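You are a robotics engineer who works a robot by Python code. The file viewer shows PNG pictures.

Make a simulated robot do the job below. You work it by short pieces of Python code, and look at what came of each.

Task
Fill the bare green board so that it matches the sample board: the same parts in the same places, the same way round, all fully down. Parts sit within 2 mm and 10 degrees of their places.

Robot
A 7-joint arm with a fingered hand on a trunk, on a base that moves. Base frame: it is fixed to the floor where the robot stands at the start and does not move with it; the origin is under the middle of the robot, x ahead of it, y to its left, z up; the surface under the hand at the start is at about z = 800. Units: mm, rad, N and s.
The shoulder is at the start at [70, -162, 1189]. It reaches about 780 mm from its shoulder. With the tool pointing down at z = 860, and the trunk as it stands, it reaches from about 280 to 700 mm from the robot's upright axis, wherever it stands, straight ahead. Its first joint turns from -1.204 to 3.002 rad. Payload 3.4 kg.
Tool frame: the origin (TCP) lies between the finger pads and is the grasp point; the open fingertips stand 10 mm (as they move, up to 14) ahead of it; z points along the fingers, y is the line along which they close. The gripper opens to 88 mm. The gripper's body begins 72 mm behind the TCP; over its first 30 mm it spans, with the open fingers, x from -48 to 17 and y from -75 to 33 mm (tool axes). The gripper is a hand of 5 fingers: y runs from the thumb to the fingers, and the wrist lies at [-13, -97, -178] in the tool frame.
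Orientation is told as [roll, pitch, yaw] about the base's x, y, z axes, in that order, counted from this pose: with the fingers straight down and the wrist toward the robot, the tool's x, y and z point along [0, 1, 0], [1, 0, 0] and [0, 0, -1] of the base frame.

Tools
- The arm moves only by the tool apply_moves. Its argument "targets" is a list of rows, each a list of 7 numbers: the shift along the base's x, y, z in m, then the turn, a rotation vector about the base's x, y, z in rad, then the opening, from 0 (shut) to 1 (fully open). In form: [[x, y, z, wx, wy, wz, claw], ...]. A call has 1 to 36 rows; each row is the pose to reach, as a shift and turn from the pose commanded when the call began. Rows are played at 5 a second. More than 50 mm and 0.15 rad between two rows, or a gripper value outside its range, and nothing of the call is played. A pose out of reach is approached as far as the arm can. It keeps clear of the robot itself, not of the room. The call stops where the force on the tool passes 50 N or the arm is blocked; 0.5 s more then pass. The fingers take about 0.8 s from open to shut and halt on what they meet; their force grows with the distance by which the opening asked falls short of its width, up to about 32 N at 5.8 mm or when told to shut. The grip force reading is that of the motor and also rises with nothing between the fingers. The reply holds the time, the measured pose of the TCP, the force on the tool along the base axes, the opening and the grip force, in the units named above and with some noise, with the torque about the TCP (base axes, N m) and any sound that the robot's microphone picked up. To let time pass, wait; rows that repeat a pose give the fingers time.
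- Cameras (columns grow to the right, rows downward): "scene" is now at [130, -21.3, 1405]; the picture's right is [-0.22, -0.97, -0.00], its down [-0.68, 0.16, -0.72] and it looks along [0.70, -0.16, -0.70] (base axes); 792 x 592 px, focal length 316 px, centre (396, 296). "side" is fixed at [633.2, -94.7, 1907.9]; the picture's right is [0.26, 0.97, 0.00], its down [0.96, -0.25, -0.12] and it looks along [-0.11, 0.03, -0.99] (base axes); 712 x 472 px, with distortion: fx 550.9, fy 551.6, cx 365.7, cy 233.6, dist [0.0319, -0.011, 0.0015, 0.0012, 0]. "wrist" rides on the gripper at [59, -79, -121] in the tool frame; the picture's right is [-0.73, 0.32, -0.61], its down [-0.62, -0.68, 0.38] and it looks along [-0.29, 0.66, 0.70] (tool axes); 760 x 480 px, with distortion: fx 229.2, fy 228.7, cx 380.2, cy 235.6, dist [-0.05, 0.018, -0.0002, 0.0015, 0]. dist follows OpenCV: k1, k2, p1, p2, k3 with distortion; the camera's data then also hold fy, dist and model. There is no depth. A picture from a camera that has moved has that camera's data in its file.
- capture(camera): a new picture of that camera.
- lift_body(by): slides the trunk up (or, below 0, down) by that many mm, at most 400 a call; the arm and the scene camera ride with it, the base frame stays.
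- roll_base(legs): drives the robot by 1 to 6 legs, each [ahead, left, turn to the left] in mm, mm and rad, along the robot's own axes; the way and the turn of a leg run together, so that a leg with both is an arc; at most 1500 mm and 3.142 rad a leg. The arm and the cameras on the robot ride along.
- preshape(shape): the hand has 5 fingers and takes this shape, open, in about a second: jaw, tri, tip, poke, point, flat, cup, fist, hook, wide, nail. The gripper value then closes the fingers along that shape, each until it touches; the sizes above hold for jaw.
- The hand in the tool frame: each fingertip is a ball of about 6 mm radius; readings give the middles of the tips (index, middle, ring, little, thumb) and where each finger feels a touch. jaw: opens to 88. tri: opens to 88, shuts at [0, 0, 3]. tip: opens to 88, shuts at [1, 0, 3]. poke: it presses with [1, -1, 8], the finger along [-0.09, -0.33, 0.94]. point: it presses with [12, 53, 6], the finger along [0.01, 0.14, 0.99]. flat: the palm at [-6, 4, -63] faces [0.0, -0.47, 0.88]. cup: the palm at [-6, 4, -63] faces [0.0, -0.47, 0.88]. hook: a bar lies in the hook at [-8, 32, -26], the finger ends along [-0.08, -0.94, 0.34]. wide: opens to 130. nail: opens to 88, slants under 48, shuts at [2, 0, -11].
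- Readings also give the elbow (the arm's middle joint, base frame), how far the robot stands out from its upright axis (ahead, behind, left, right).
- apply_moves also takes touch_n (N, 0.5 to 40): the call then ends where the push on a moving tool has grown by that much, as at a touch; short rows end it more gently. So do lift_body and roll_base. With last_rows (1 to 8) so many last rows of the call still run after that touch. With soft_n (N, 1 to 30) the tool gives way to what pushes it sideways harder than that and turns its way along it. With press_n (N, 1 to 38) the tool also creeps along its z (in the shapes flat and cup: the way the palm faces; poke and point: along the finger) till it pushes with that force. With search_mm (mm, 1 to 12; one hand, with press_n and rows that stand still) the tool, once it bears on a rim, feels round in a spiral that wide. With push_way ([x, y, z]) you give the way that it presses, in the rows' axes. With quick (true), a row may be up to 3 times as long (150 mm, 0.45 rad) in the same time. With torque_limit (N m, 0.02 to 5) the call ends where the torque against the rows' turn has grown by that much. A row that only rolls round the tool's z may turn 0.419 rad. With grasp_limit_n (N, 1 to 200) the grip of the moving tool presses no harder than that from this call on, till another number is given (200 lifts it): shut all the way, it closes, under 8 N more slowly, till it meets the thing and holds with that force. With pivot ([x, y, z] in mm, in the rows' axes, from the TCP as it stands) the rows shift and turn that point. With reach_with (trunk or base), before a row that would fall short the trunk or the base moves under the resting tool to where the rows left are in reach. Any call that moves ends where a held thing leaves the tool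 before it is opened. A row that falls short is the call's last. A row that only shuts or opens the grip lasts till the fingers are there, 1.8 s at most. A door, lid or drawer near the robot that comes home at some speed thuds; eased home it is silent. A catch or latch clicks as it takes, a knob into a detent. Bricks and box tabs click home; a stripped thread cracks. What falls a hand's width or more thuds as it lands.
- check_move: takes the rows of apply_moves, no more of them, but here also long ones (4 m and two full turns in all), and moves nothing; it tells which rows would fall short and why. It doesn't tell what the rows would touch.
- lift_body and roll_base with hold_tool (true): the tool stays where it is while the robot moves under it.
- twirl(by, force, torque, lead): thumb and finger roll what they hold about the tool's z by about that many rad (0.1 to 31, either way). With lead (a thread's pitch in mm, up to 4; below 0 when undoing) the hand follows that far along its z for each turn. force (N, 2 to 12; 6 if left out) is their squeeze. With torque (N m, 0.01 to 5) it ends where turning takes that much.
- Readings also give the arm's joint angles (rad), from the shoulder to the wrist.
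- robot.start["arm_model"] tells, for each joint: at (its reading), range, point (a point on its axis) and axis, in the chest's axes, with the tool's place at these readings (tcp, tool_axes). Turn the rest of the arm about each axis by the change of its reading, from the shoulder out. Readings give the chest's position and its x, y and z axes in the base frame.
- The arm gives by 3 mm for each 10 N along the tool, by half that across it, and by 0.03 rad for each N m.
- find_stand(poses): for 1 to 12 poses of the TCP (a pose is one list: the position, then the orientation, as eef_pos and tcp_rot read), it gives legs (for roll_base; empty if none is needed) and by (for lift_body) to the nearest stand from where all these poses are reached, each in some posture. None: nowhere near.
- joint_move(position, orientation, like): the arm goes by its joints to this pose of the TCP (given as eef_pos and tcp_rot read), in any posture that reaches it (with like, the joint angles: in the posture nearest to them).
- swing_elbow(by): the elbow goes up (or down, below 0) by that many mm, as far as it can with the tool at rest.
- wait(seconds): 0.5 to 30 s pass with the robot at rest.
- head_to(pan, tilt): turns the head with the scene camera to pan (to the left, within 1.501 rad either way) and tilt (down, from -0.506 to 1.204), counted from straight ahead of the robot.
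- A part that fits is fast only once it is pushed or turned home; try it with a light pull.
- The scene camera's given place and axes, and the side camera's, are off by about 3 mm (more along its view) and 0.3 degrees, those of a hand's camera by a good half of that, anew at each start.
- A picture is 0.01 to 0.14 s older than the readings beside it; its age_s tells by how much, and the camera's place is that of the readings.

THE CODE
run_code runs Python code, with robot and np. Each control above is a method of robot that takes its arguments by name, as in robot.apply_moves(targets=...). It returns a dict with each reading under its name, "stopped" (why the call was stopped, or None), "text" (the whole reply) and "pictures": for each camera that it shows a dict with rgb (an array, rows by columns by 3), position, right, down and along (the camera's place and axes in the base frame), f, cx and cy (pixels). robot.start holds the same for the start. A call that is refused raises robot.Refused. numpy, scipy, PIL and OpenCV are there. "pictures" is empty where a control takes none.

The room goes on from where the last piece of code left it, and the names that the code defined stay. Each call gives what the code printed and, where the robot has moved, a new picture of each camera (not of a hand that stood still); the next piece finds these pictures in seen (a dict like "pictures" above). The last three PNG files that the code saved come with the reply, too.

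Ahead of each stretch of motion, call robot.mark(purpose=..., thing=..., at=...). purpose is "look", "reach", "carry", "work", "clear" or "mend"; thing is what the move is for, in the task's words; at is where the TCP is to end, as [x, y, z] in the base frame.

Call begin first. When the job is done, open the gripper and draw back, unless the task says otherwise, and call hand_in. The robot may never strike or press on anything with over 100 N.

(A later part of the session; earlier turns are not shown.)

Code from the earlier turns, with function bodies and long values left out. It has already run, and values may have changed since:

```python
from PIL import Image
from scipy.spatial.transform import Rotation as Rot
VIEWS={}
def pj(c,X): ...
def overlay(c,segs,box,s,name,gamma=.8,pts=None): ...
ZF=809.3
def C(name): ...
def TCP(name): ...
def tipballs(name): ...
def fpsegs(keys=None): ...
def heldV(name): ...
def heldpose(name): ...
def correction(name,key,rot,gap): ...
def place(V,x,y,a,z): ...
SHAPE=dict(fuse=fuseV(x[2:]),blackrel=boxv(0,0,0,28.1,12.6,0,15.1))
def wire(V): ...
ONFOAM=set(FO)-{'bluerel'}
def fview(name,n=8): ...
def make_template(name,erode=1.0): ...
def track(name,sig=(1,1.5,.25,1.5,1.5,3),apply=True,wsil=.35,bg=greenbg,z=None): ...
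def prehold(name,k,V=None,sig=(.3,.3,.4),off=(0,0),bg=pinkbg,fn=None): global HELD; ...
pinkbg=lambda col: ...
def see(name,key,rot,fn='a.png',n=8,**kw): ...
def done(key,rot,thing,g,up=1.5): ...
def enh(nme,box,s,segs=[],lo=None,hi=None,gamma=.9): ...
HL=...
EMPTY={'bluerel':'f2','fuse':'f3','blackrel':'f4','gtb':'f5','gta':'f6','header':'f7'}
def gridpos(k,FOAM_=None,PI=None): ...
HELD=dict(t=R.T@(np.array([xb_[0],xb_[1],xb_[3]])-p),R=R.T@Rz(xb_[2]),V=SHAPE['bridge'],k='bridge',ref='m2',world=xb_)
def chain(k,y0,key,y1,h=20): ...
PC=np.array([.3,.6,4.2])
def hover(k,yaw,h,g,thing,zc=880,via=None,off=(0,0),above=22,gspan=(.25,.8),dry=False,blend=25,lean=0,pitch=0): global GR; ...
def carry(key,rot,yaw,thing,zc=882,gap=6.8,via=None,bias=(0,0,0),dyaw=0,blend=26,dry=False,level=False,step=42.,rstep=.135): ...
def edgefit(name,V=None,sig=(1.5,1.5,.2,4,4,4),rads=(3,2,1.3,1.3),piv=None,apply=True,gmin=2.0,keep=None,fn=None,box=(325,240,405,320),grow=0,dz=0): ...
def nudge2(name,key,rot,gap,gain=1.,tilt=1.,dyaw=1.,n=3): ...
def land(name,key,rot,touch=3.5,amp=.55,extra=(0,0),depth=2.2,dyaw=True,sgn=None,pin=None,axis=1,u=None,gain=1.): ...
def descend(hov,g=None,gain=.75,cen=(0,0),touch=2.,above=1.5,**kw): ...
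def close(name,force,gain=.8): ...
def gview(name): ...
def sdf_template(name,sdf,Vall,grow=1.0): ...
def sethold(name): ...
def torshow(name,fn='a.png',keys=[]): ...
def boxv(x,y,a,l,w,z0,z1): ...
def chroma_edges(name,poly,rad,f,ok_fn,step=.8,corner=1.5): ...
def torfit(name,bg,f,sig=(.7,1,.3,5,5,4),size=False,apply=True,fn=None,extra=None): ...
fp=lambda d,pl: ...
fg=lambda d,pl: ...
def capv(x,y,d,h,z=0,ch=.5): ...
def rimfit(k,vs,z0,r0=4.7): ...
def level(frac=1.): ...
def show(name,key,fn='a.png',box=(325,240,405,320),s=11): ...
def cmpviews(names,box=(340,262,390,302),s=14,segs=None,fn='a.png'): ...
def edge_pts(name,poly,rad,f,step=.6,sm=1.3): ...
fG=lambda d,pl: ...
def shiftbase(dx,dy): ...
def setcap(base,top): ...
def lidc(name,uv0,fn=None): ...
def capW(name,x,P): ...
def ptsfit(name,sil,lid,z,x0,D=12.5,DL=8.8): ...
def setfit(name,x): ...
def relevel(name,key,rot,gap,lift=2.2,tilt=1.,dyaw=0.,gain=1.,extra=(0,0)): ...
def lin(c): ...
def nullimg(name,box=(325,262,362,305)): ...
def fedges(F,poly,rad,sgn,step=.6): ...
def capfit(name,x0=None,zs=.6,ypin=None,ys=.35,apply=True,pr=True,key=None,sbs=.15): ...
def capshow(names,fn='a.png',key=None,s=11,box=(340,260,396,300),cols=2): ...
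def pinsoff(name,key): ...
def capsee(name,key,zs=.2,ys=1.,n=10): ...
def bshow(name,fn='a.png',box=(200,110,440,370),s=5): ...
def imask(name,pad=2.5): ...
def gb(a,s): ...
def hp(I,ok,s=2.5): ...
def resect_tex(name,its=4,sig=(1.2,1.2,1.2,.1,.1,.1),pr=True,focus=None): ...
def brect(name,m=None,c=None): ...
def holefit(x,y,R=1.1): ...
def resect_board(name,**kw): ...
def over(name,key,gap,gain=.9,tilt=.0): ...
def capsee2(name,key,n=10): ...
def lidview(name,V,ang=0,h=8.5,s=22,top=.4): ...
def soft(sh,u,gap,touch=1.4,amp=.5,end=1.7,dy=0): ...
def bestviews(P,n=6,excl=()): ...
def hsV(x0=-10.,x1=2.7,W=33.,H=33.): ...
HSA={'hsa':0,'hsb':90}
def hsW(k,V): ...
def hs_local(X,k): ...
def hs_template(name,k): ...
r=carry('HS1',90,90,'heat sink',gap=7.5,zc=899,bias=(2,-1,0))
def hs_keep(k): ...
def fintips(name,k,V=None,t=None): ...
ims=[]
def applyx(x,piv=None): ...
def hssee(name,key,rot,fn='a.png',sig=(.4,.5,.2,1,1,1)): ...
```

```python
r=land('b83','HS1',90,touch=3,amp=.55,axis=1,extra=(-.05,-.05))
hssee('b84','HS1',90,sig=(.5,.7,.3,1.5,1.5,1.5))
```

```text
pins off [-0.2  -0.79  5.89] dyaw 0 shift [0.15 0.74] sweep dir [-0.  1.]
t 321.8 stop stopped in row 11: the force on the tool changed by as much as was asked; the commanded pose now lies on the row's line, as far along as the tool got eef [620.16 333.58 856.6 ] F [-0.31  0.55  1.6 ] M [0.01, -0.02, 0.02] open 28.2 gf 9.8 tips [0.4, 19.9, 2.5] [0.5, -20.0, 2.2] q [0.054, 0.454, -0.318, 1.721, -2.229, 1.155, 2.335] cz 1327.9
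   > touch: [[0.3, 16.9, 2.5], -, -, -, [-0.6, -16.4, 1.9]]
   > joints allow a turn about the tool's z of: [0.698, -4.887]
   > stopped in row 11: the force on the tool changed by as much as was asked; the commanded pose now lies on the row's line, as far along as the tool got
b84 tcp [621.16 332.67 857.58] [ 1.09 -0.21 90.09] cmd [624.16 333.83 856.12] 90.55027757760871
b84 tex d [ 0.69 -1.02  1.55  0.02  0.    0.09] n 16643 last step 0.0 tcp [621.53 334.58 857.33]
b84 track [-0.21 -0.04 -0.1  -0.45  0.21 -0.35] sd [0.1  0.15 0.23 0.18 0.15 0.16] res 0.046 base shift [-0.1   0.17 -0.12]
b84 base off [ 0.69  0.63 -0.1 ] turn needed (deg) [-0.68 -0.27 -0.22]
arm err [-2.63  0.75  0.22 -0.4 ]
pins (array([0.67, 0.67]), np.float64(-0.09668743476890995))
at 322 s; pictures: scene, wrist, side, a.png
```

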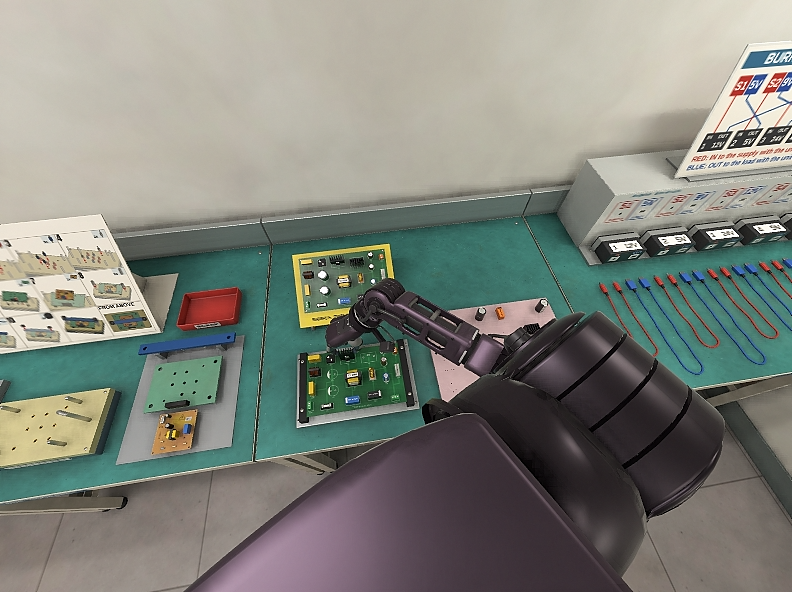

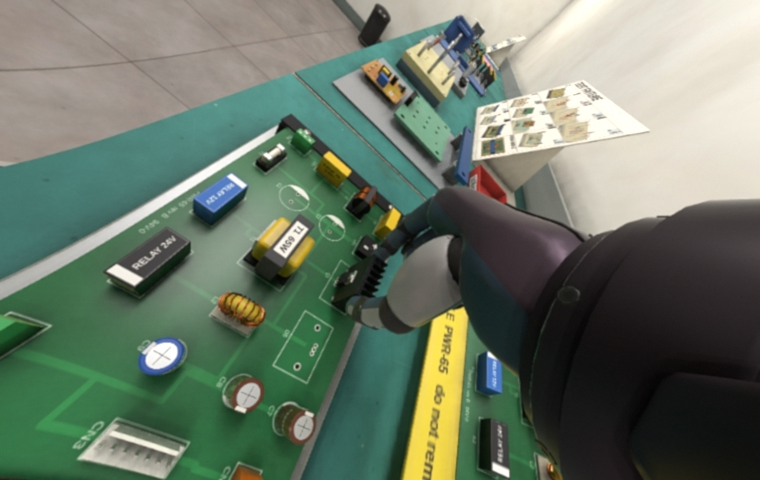

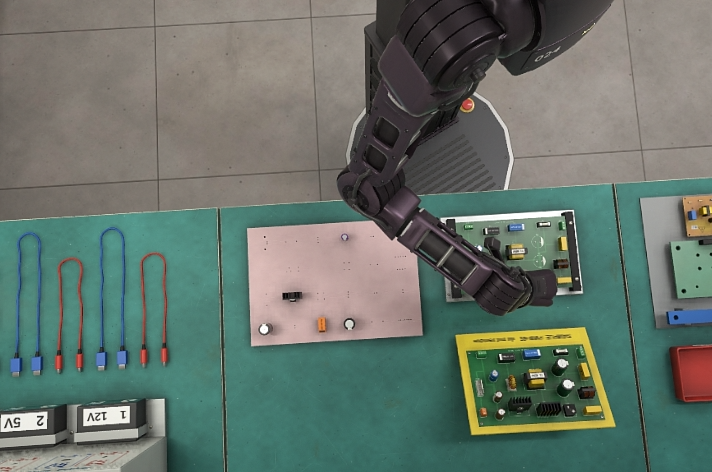

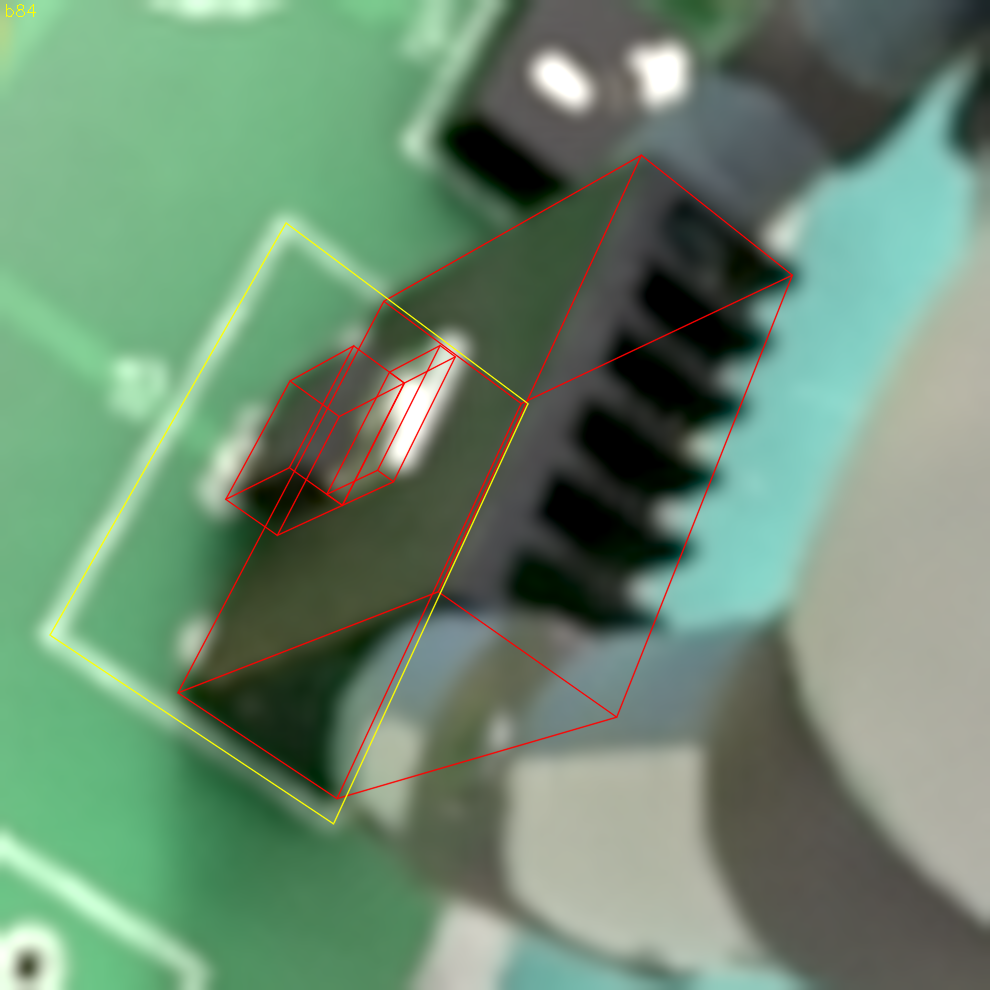

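```python
done('HS1',90,'heat sink',.45,up=1.5);EMPTY['hsb']='f18';HL['hsb']=[(12.5,1.5),(-12.5,1.5)]
print(chain('hsa',90,'HS2',90,33.5))
r=hover('hsa',90,33.6,.49,'heat sink',zc=890,off=(-5.2,0),gspan=(.25,.8),above=20)
if r:
    fview('f18');prehold('f18','hsa',sig=(.03,.03,.05));overlay(C('f18'),wire(heldV('f18'))+tipballs('f18'),(300,230,420,350),8,'a.png',.55)
```

```text
t 322.4 stop None eef [620.41 333.84 858.1 ] F [ 0.31 -0.04  0.8 ] M [-0.01, 0.03, 0.0] open 34.3 gf 0.1 tips [0.7, 23.4, 2.4] [-1.1, -23.7, 2.9] q [0.054, 0.454, -0.318, 1.724, -2.231, 1.159, 2.339] cz 1327.9
   > joints allow a turn about the tool's z of: [0.698, -4.887]
OK
14 every row is in reach
t 325.9 stop None eef [ 620.02 -116.37  862.7 ] F [-0.06  0.29  0.6 ] M [0.05, 0.0, -0.02] open 41.5 gf 0.0 tips [0.5, 27.2, 3.6] [-0.6, -27.6, 1.7] q [-0.597, 1.073, 0.185, 0.97, -1.025, 1.244, 1.002] cz 1327.8
   > joints allow a turn about the tool's z of: [1.222, -3.665]
f18 tcp [ 620.88 -116.79  860.7 ] [ 0.54  0.1  90.15] cmd [ 623.59 -114.5   864.13] 90.18792474200018
f18 d [ 1.56 -0.69 -1.08 -0.01 -0.03  0.03] tcp [ 621.33 -116.48  862.72] edges 248 board 20 holes 25 0.15 sil 1 sd z 0.1
    f18:139/0.44
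off grid [0.01 0.15 0.02]
at 326 s; pictures: scene, wrist, side, a.png
```

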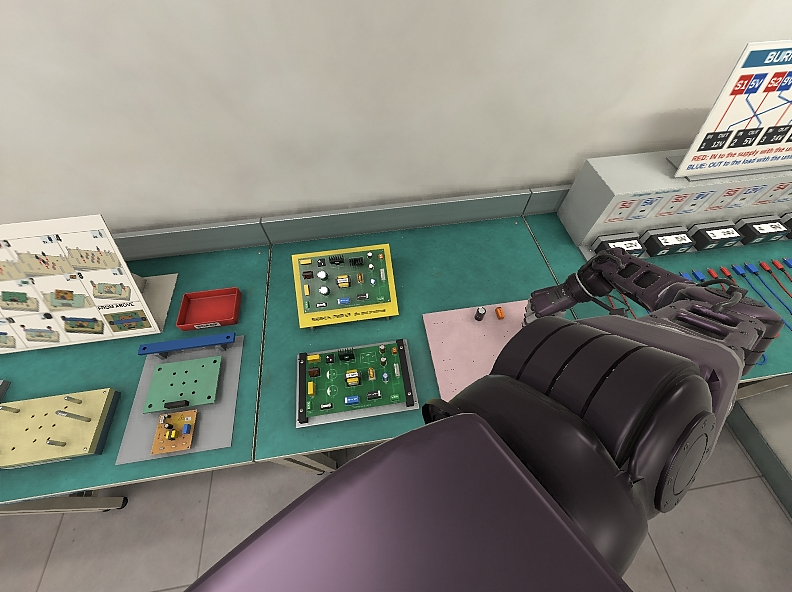

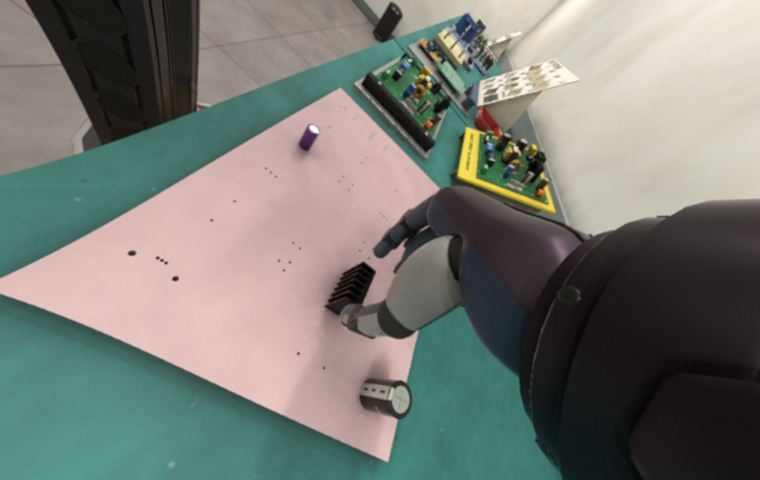

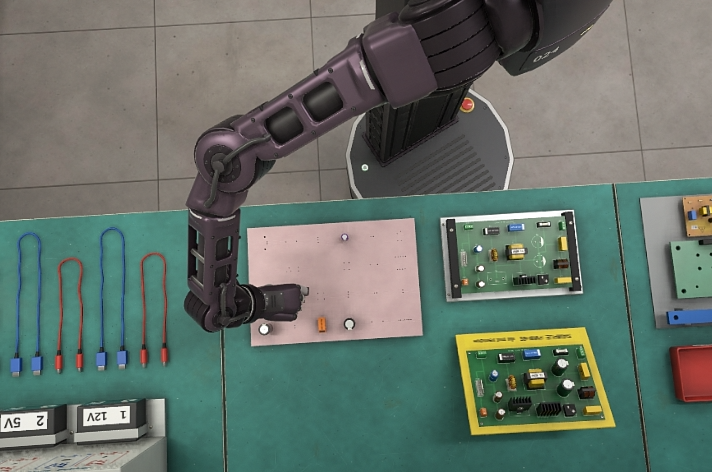

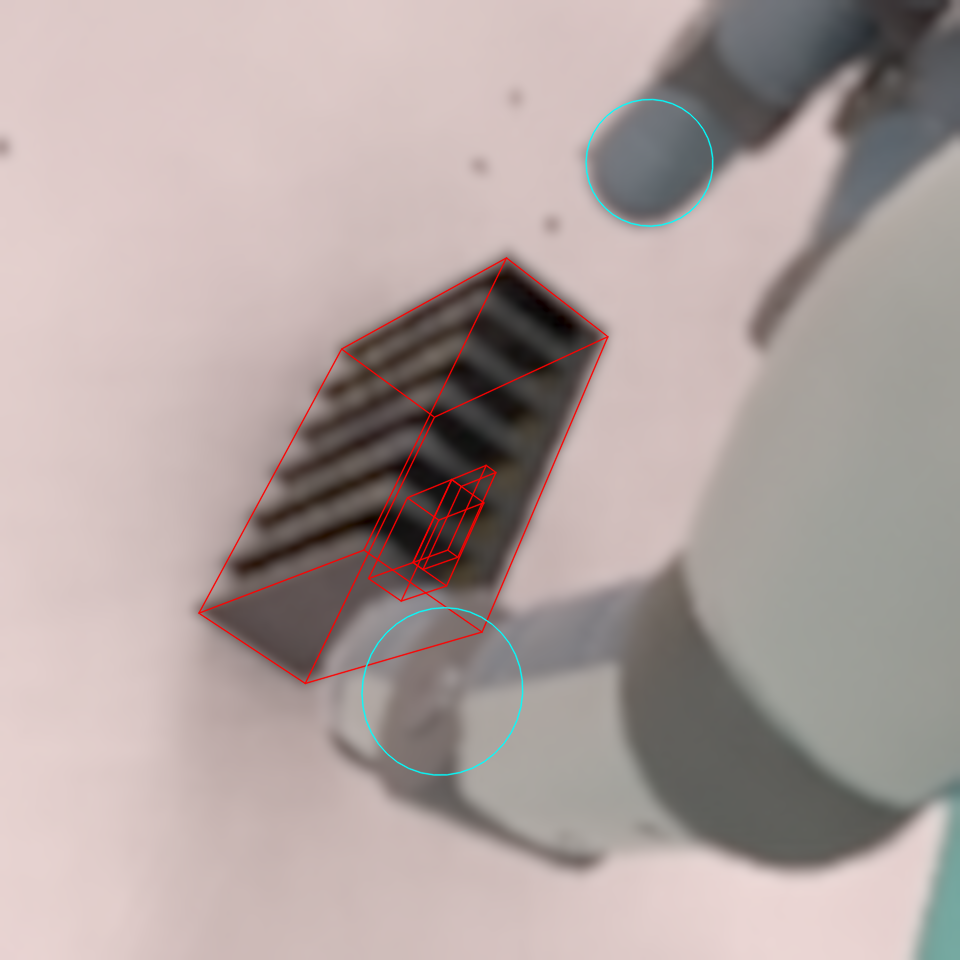

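```python
HELD['world'][:2]=gridpos('hsa')+[0,.05]
r=descend('f18',gain=.9)
if r:
    gview('g18');x=HELD['world'];print(GR['T'],TCP('g18')[0])
    overlay(C('g18'),wire(place(SHAPE['hsa'][:8],*x,ZF))+tipballs('g18'),(310,225,420,335),8,'a.png',.55)
```

```text
hover err [-2.26 -1.98 -1.41 -0.02] aim [ 625.62 -112.67  846.19   90.19]
t 327.9 stop None eef [ 622.88 -111.31  846.  ] F [-0.88  0.84  1.2 ] M [0.0, -0.01, 0.0] open 41.5 gf 0.0 tips [0.5, 27.2, 3.6] [-0.6, -27.6, 1.7] q [-0.489, 1.044, 0.11, 0.899, -1.059, 1.251, 0.977] cz 1327.8
   > joints allow a turn about the tool's z of: [4.014, -3.665]
g18 tcp [ 624.24 -112.21  846.11] [ 0.58  0.14 90.16] cmd [ 625.62 -112.67  846.19] 90.18792474200018
g18 d [-0.7  -0.26  0.54  0.   -0.    0.02] tcp [ 623.75 -111.91  845.42] edges 245 board 15 holes 24 0.17 sil 1 sd z 0.09
[ 623.59 -114.45  844.13   90.19] [ 623.75 -111.91  845.42]
at 328 s; pictures: scene, wrist, side, a.png
```

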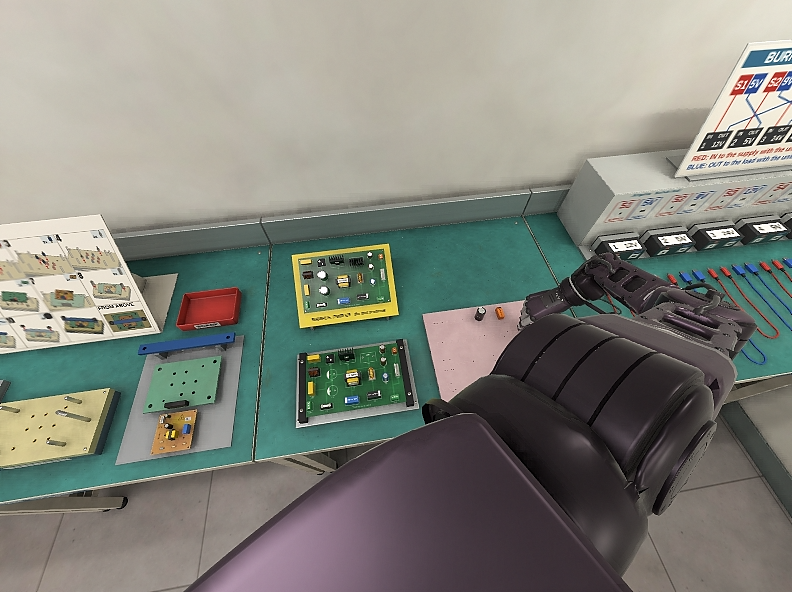

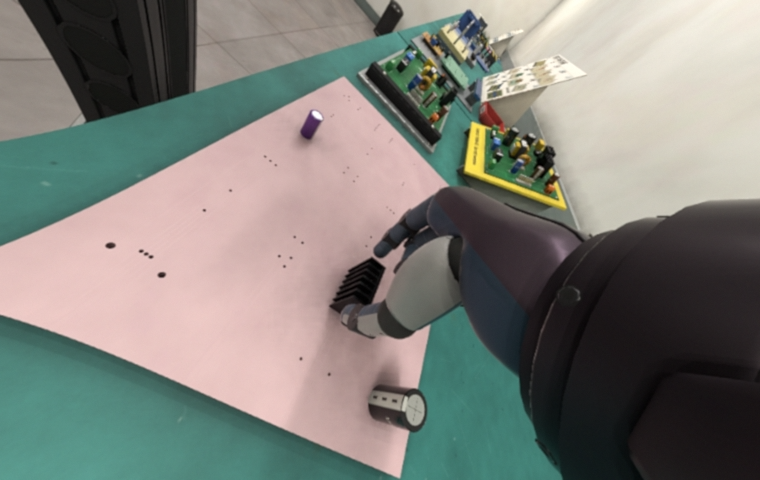

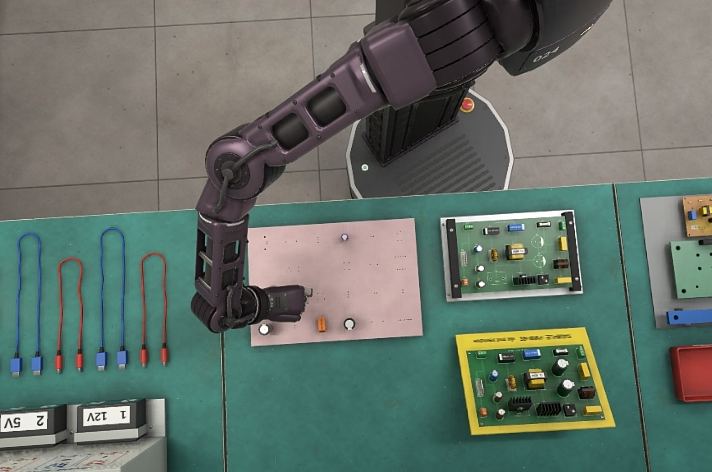

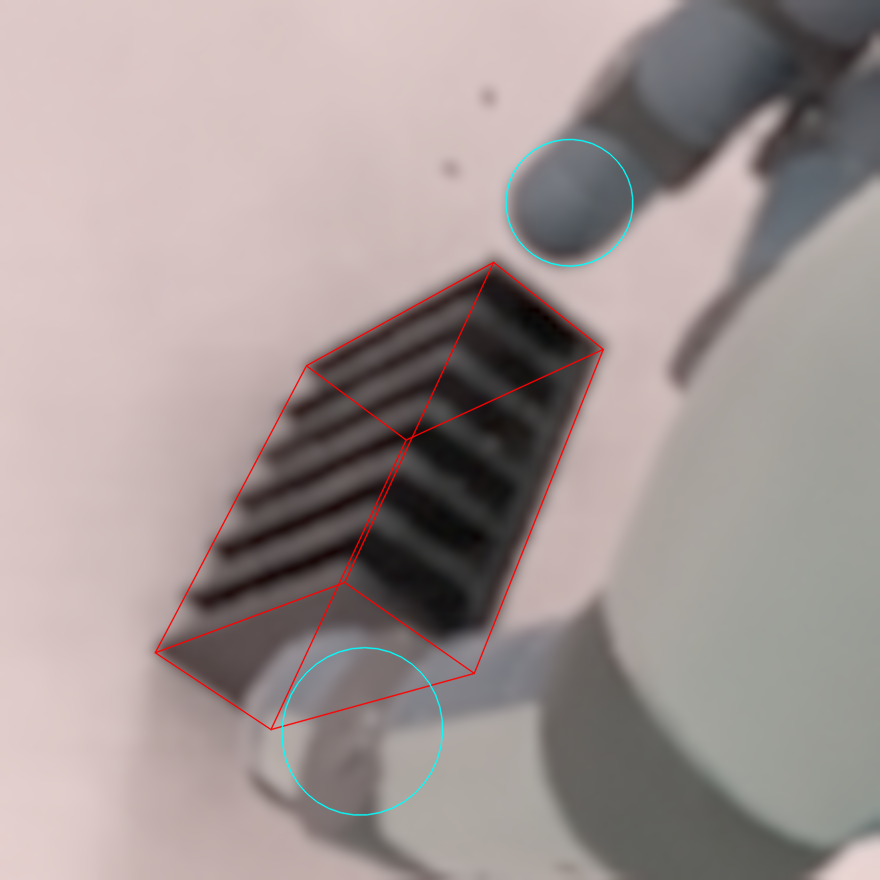

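```python
def hs_template(name,k):
    make_template(name);X,I,uv=HELD['tpl'];L=hs_local(X,k);m=~((L[:,0]<-10.2)&(L[:,2]<7));HELD['tpl']=(X[m],I[m],uv[m])
def hs_keep(k):
    def f(P,X):L=hs_local(X,k);return ~((L[:,0]<-10.3)&(np.abs(L[:,1])<16.4))
    return f
sethold('g18');hs_template('g18','hsa')
r=close('g18',10,gain=.85)
fview('h18');sethold('h18');HELD['t0']=HELD['t'].copy();HELD['R0']=HELD['R'].copy();ONFOAM.discard('hsa');HELD['ref']='h18'
track('h18',sig=(.7,.7,.2,1,1,1.5),bg=pinkbg,wsil=0);print(HELD['t']);hs_template('h18','hsa')
XB18=edgefit('h18',V=SHAPE['hsa'][:8],keep=hs_keep('hsa'),apply=False,rads=(1.5,1.3,1.3),sig=(.7,.7,.2,1.5,1.5,1.5),fn='a.png',box=(320,240,400,320))
```

```text
last bit [-0.13 -2.16 -1.1 ]
t 329.4 stop None eef [ 623.85 -114.07  844.  ] F [-0.53  0.61  0.5 ] M [0.03, 0.0, 0.01] open 29.8 gf 9.8 tips [1.2, 19.9, 3.5] [0.2, -21.1, 2.1] q [-0.475, 1.04, 0.103, 0.878, -1.061, 1.258, 0.965] cz 1327.8
   > touch: [[1.0, 16.7, 3.6], -, -, -, [0.4, -16.8, 2.1]]
   > joints allow a turn about the tool's z of: [4.014, -3.665]
h18 tcp [ 623.56 -113.22  842.8 ] [ 0.54  0.18 90.11] cmd [ 625.49 -114.83  845.09] 90.18792474200018
h18 d [-0.03  0.06 -1.12 -0.03 -0.01  0.06] tcp [ 623.25 -113.92  843.6 ] edges 247 board 14 holes 23 0.16 sil 1 sd z 0.09
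h18 track [ 0.14  0.14 -0.06 -0.23 -0.51 -1.04] sd [0.07 0.11 0.16 0.17 0.16 0.11] res 0.049 base shift [-0.11  0.36 -0.11]
[-5.64  0.51 32.91]
h18 edgefit [ 0.8  -0.09 -0.01  1.15  1.11  1.1 ] sd [0.27 0.4  0.2  1.03 0.72 0.48] n 61 med 0.04 base shift [ 1.37 -0.78  0.1 ]
at 329 s; pictures: scene, wrist, side, a.png
```

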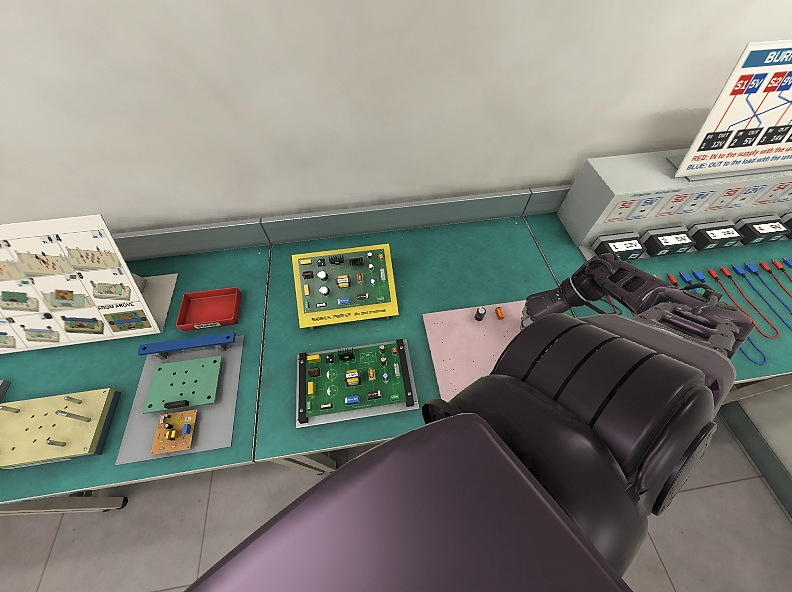

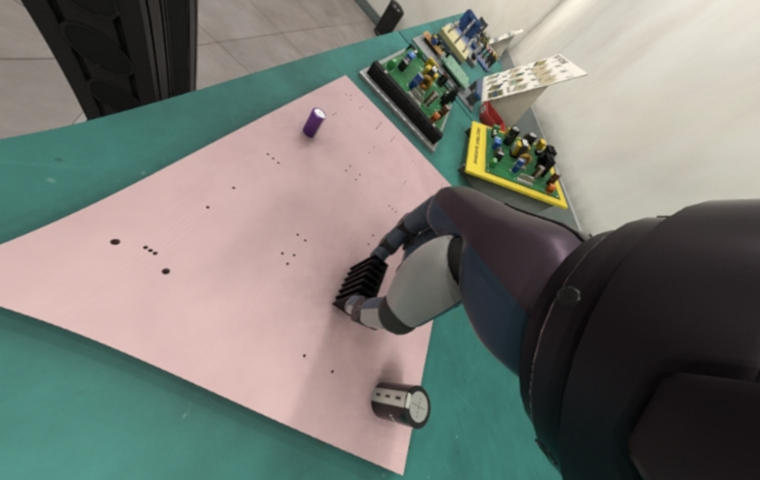

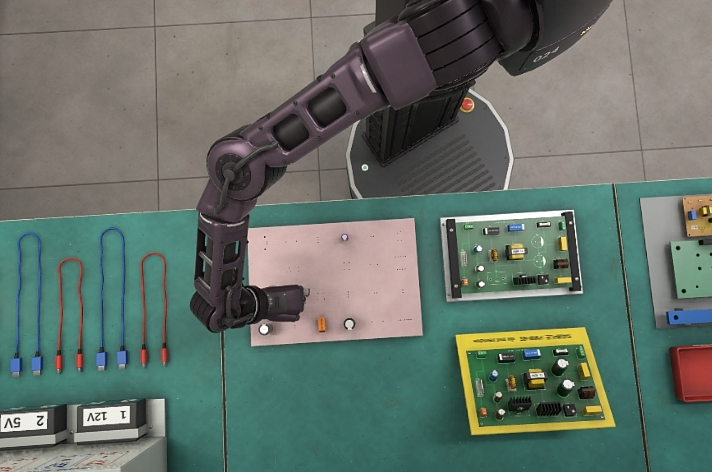

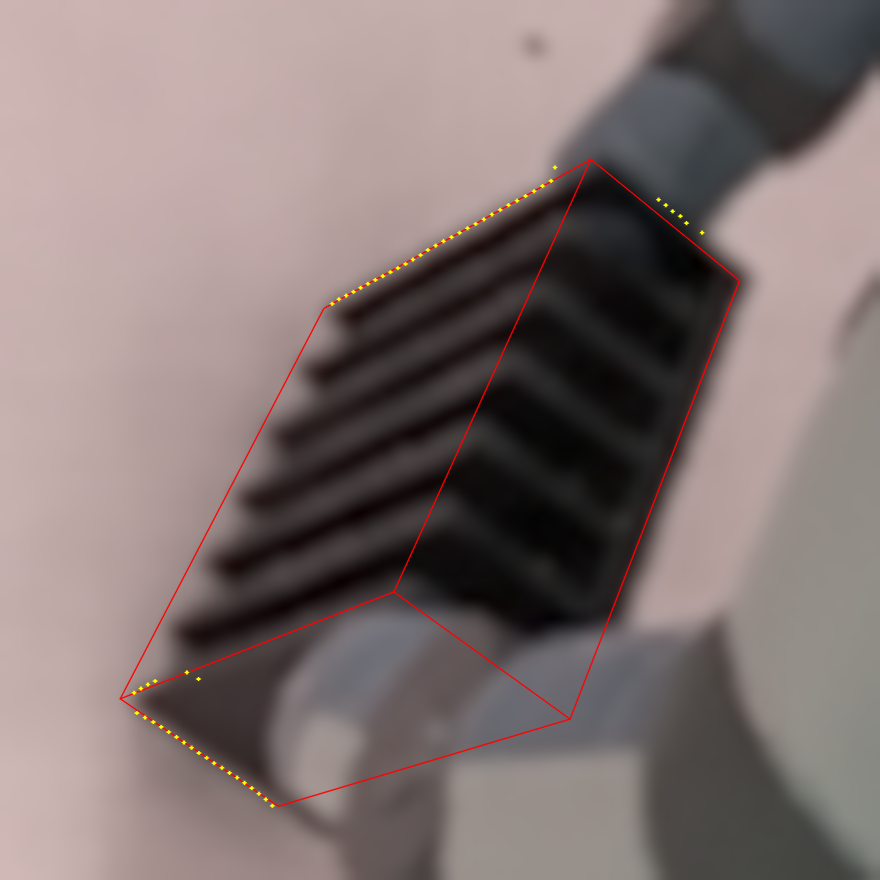

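```python
SV18=(HELD['t'].copy(),HELD['R'].copy())
r=carry('HS2',0,90,'heat sink',gap=7.5,zc=899,bias=(2.3,-.8,0))
if r:
    hssee('b85','HS2',0,sig=(.7,.9,.2,1.5,1.5,1.5))
    Image.fromarray(np.hstack([enh(n,(325,245,397,317),11,wire(heldV(n)[:8]),lo=3,hi=110,gamma=.7) for n in['h18','b85']])).save('b.png')
```

```text
16 every row is in reach lean [-0.4   1.01 -0.  ]
t 333.0 stop None eef [609.13 286.2  864.4 ] F [ 0.53 -0.1  -0.8 ] M [0.02, 0.01, -0.03] open 29.3 gf 9.8 tips [1.2, 19.9, 3.5] [1.5, -21.1, 2.1] q [0.061, 0.792, -0.569, 1.836, -2.079, 0.897, 2.531] cz 1325.8
   > touch: [[0.7, 17.4, 3.2], -, -, -, [1.1, -16.9, 2.6]]
   > joints allow a turn about the tool's z of: [0.698, -4.712]
b85 tcp [609.44 286.59 862.78] [ 1.37  0.62 89.21] cmd [610.38 285.46 864.74] 89.07299775505697
b85 tex d [ 0.33 -1.63 -0.62  0.07  0.05 -0.04] n 10871 last step 0.0 tcp [608.51 287.23 863.92]
b85 track [ 0.39 -0.14 -0.02 -0.09  0.78  1.26] sd [0.1  0.14 0.19 0.39 0.37 0.25] res 0.089 base shift [ 0.77 -0.22  0.05]
b85 base off [-0.58  0.61  6.61] turn needed (deg) [ 0.2  -1.17  1.18]
arm err [-1.88  1.77 -0.82  0.09]
pins (array([-0.65,  0.6 ]), np.float64(6.613984373814446))
at 333 s; pictures: scene, wrist, side, a.png, b.png
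```

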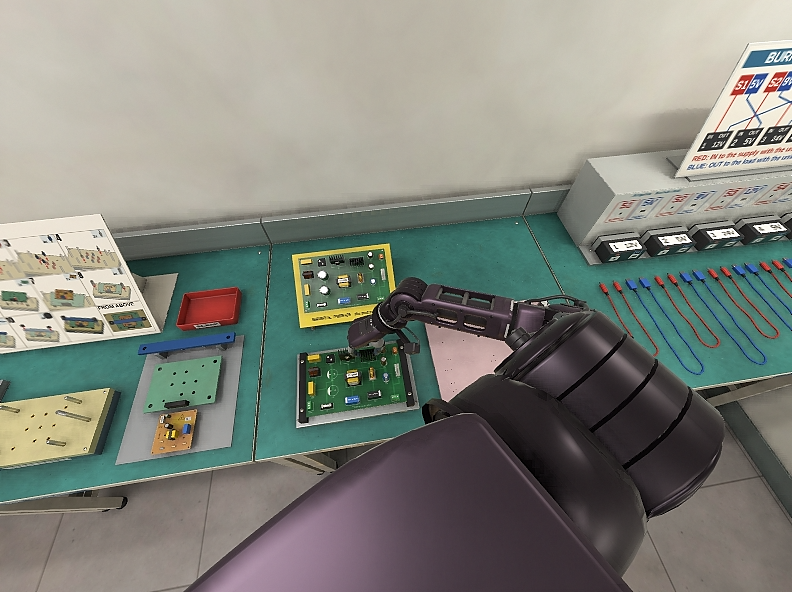

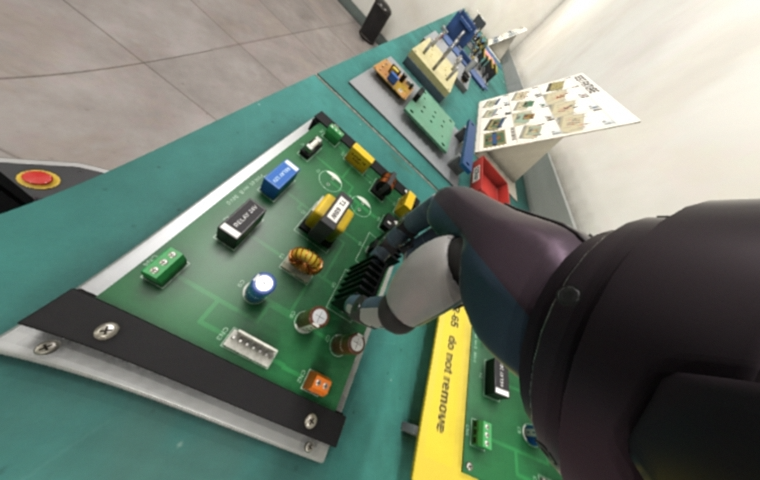

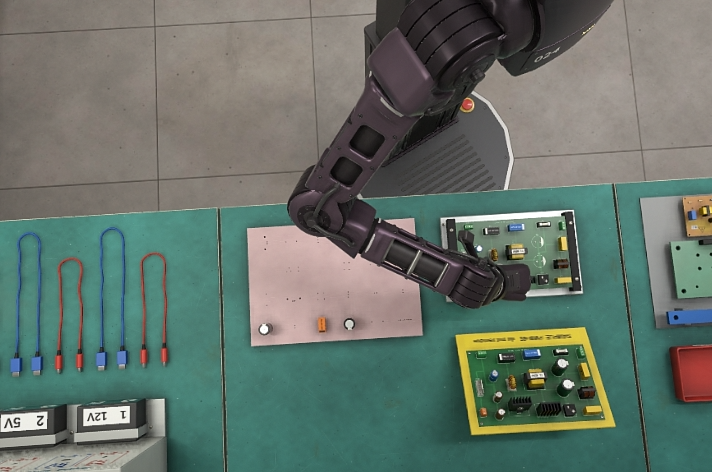

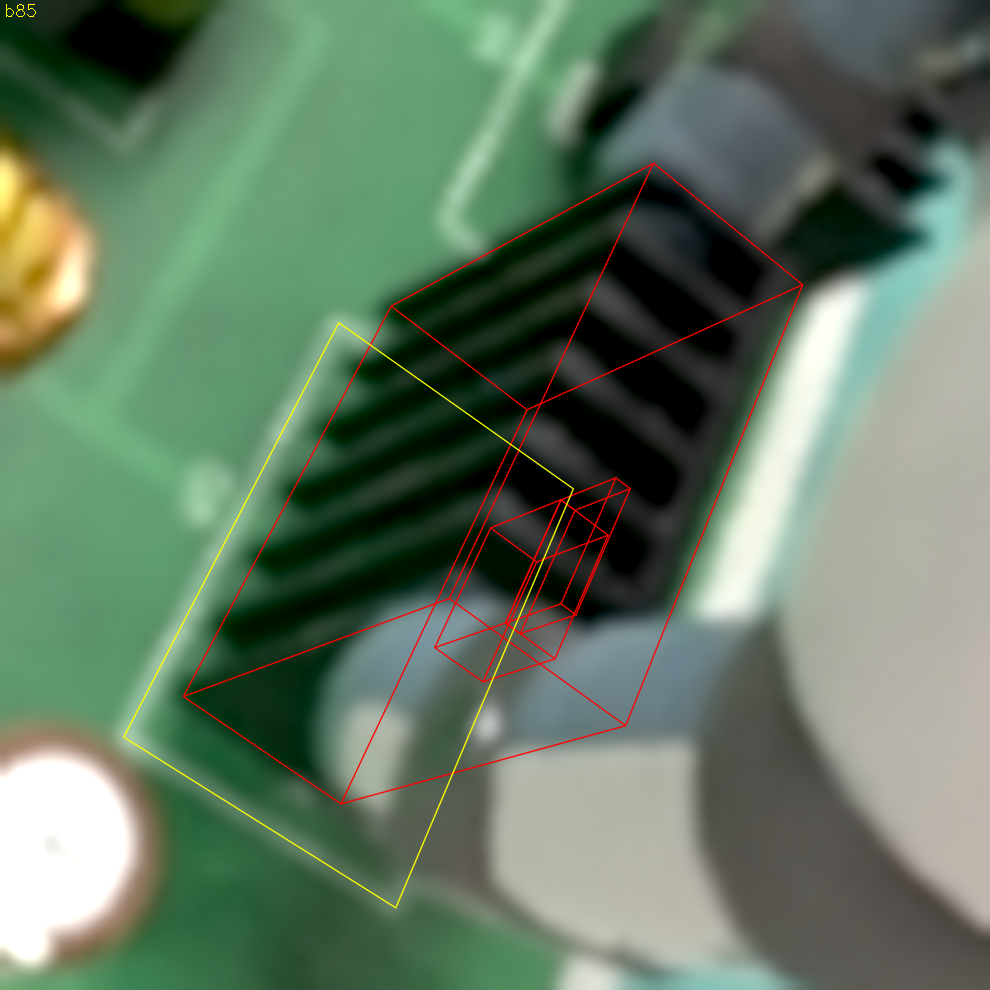

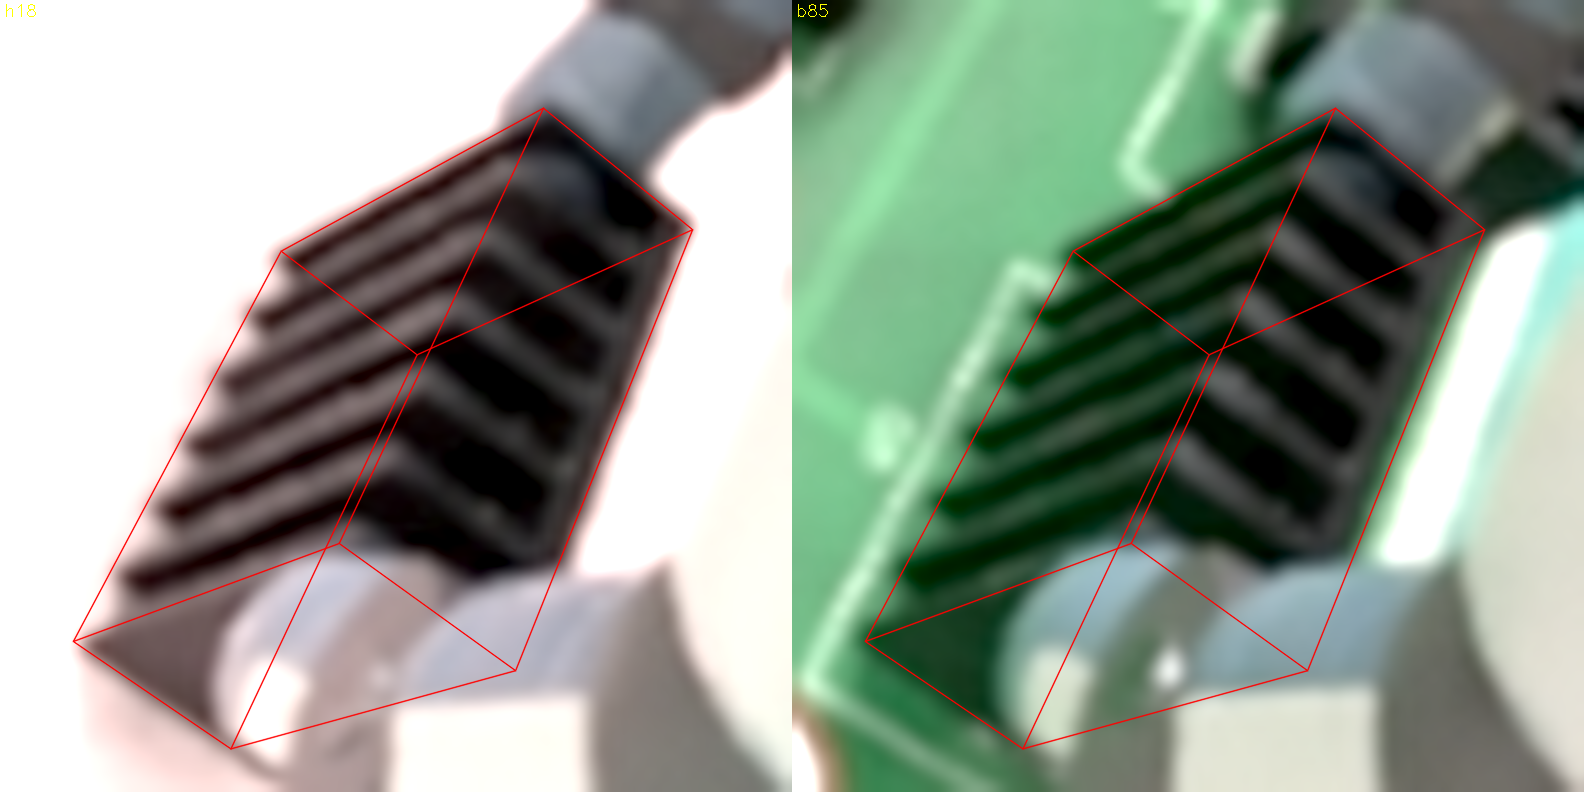

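```python
HELD['t']=HELD['t']+[-.12,.2,0];VIEWS['b85']['held']=heldV('b85');hs_template('b85','hsa')
nudge2('b85','HS2',0,5.2,gain=.9,tilt=.7)
hssee('b86','HS2',0)
```

```text
shift [ 0.01 -0.88 -1.47] turn [ 0.14 -0.82  1.18]
t 334.2 stop None eef [607.34 285.44 863.2 ] F [ 0.18 -0.37 -0.8 ] M [0.02, 0.01, 0.02] open 29.3 gf 9.7 tips [1.2, 19.9, 3.5] [1.5, -21.1, 2.1] q [0.051, 0.798, -0.569, 1.84, -2.079, 0.88, 2.505] cz 1325.8
   > touch: [[0.5, 17.3, 2.4], -, -, -, [0.6, -17.5, 2.1]]
   > joints allow a turn about the tool's z of: [0.698, -4.712]
b86 tcp [608.31 284.64 862.77] [ 0.52  0.22 90.12] cmd [610.39 284.58 863.27] 90.25110797610529
b86 tex d [-0.01 -1.25  0.52  0.03  0.01  0.02] n 10500 last step 0.01 tcp [607.71 285.75 862.85]
b86 track [-0.01  0.07  0.14 -0.25 -0.52  0.07] sd [0.08 0.11 0.16 0.18 0.18 0.12] res 0.048 base shift [-0.27  0.18  0.09]
b86 base off [-0.47 -0.16  5.52] turn needed (deg) [-0.48  0.26  0.28]
arm err [-2.68  1.17 -0.41 -0.13]
pins (array([-0.45, -0.13]), np.float64(5.519904290541604))
at 334 s; pictures: scene, wrist, side, a.png
```

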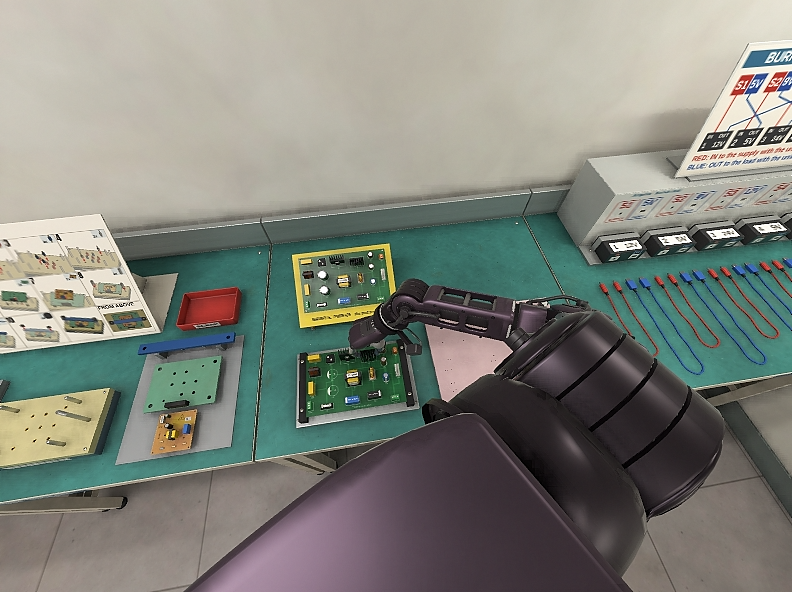

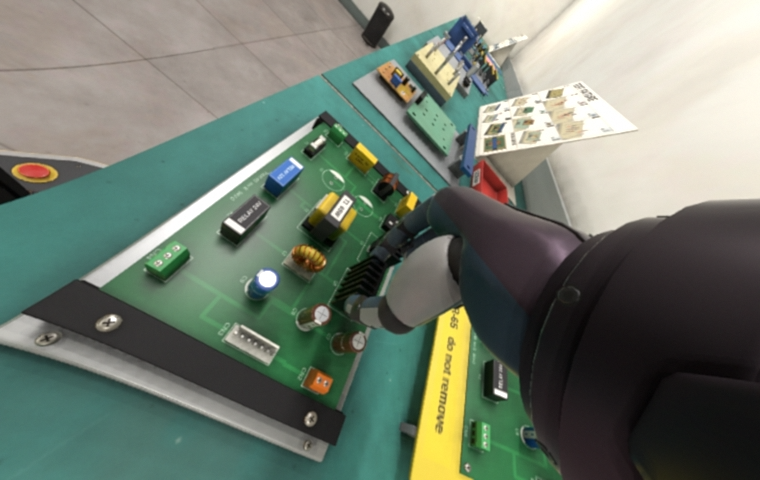

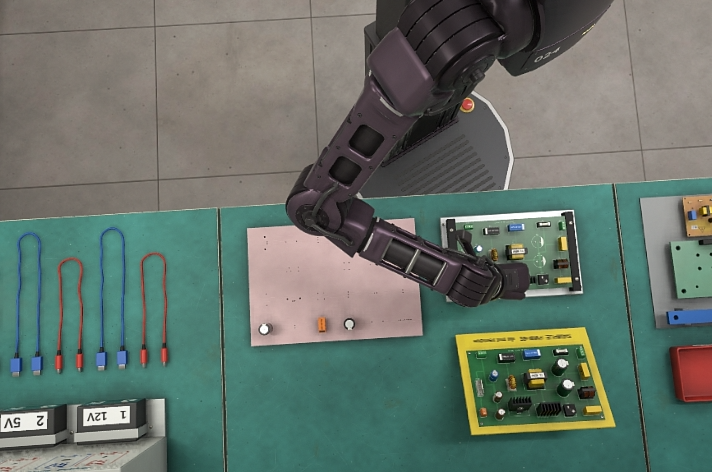

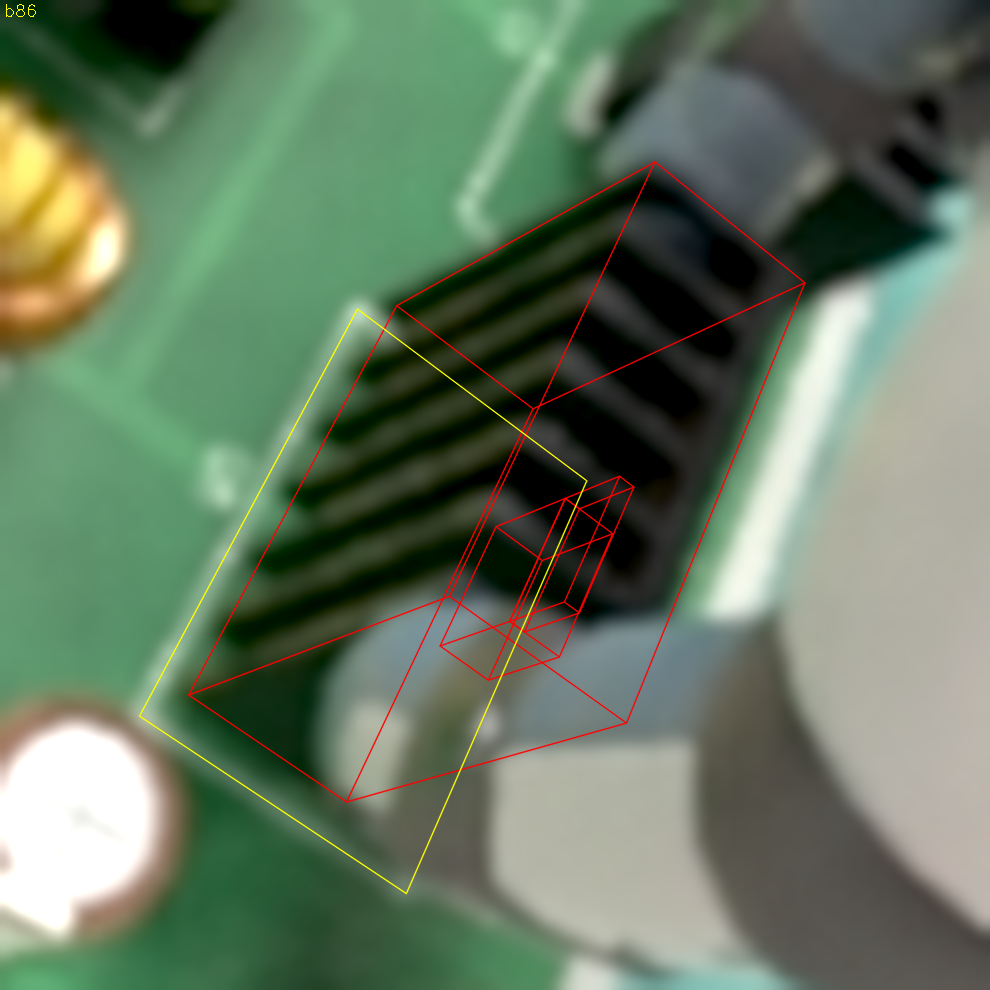

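```python
r=land('b86','HS2',0,touch=3,amp=.5,axis=0,extra=(.05,.1))
hssee('b87','HS2',0,sig=(.5,.7,.3,1.5,1.5,1.5))
```

```text
pins off [-0.45 -0.13  5.52] dyaw 0 shift [0.5  0.23] sweep dir [1. 0.]
t 335.8 stop stopped in row 5: the force on the tool changed by as much as was asked; the commanded pose now lies on the row's line, as far along as the tool got eef [608.32 285.64 861.6 ] F [-0.33  0.14  0.1 ] M [-0.01, 0.04, -0.01] open 29.6 gf 9.8 tips [1.2, 19.9, 3.5] [1.5, -21.1, 2.1] q [0.051, 0.794, -0.571, 1.833, -2.077, 0.876, 2.498] cz 1325.8
   > touch: [[0.9, 16.8, 2.7], -, -, -, [0.9, -18.0, 2.2]]
   > joints allow a turn about the tool's z of: [0.698, -4.712]
   > stopped in row 5: the force on the tool changed by as much as was asked; the commanded pose now lies on the row's line, as far along as the tool got
b87 tcp [608.37 284.82 860.93] [ 0.56  0.37 90.09] cmd [610.99 284.81 861.57] 90.25110797610529
b87 tex d [-0.23 -0.73  0.39 -0.05 -0.05  0.03] n 10462 last step 0.01 tcp [607.9  285.65 860.92]
b87 track [ 0.19  0.15 -0.07 -0.31 -1.77  0.09] sd [0.1  0.15 0.22 0.21 0.21 0.15] res 0.058 base shift [-0.69  0.29 -0.24]
b87 base off [ 0.15 -0.18  3.91] turn needed (deg) [-0.48  1.49  0.3 ]
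arm err [-3.09  0.84 -0.2  -0.13]
pins (array([ 0.24, -0.15]), np.float64(3.9104906586755988))
at 336 s; pictures: scene, wrist, side, a.png
```

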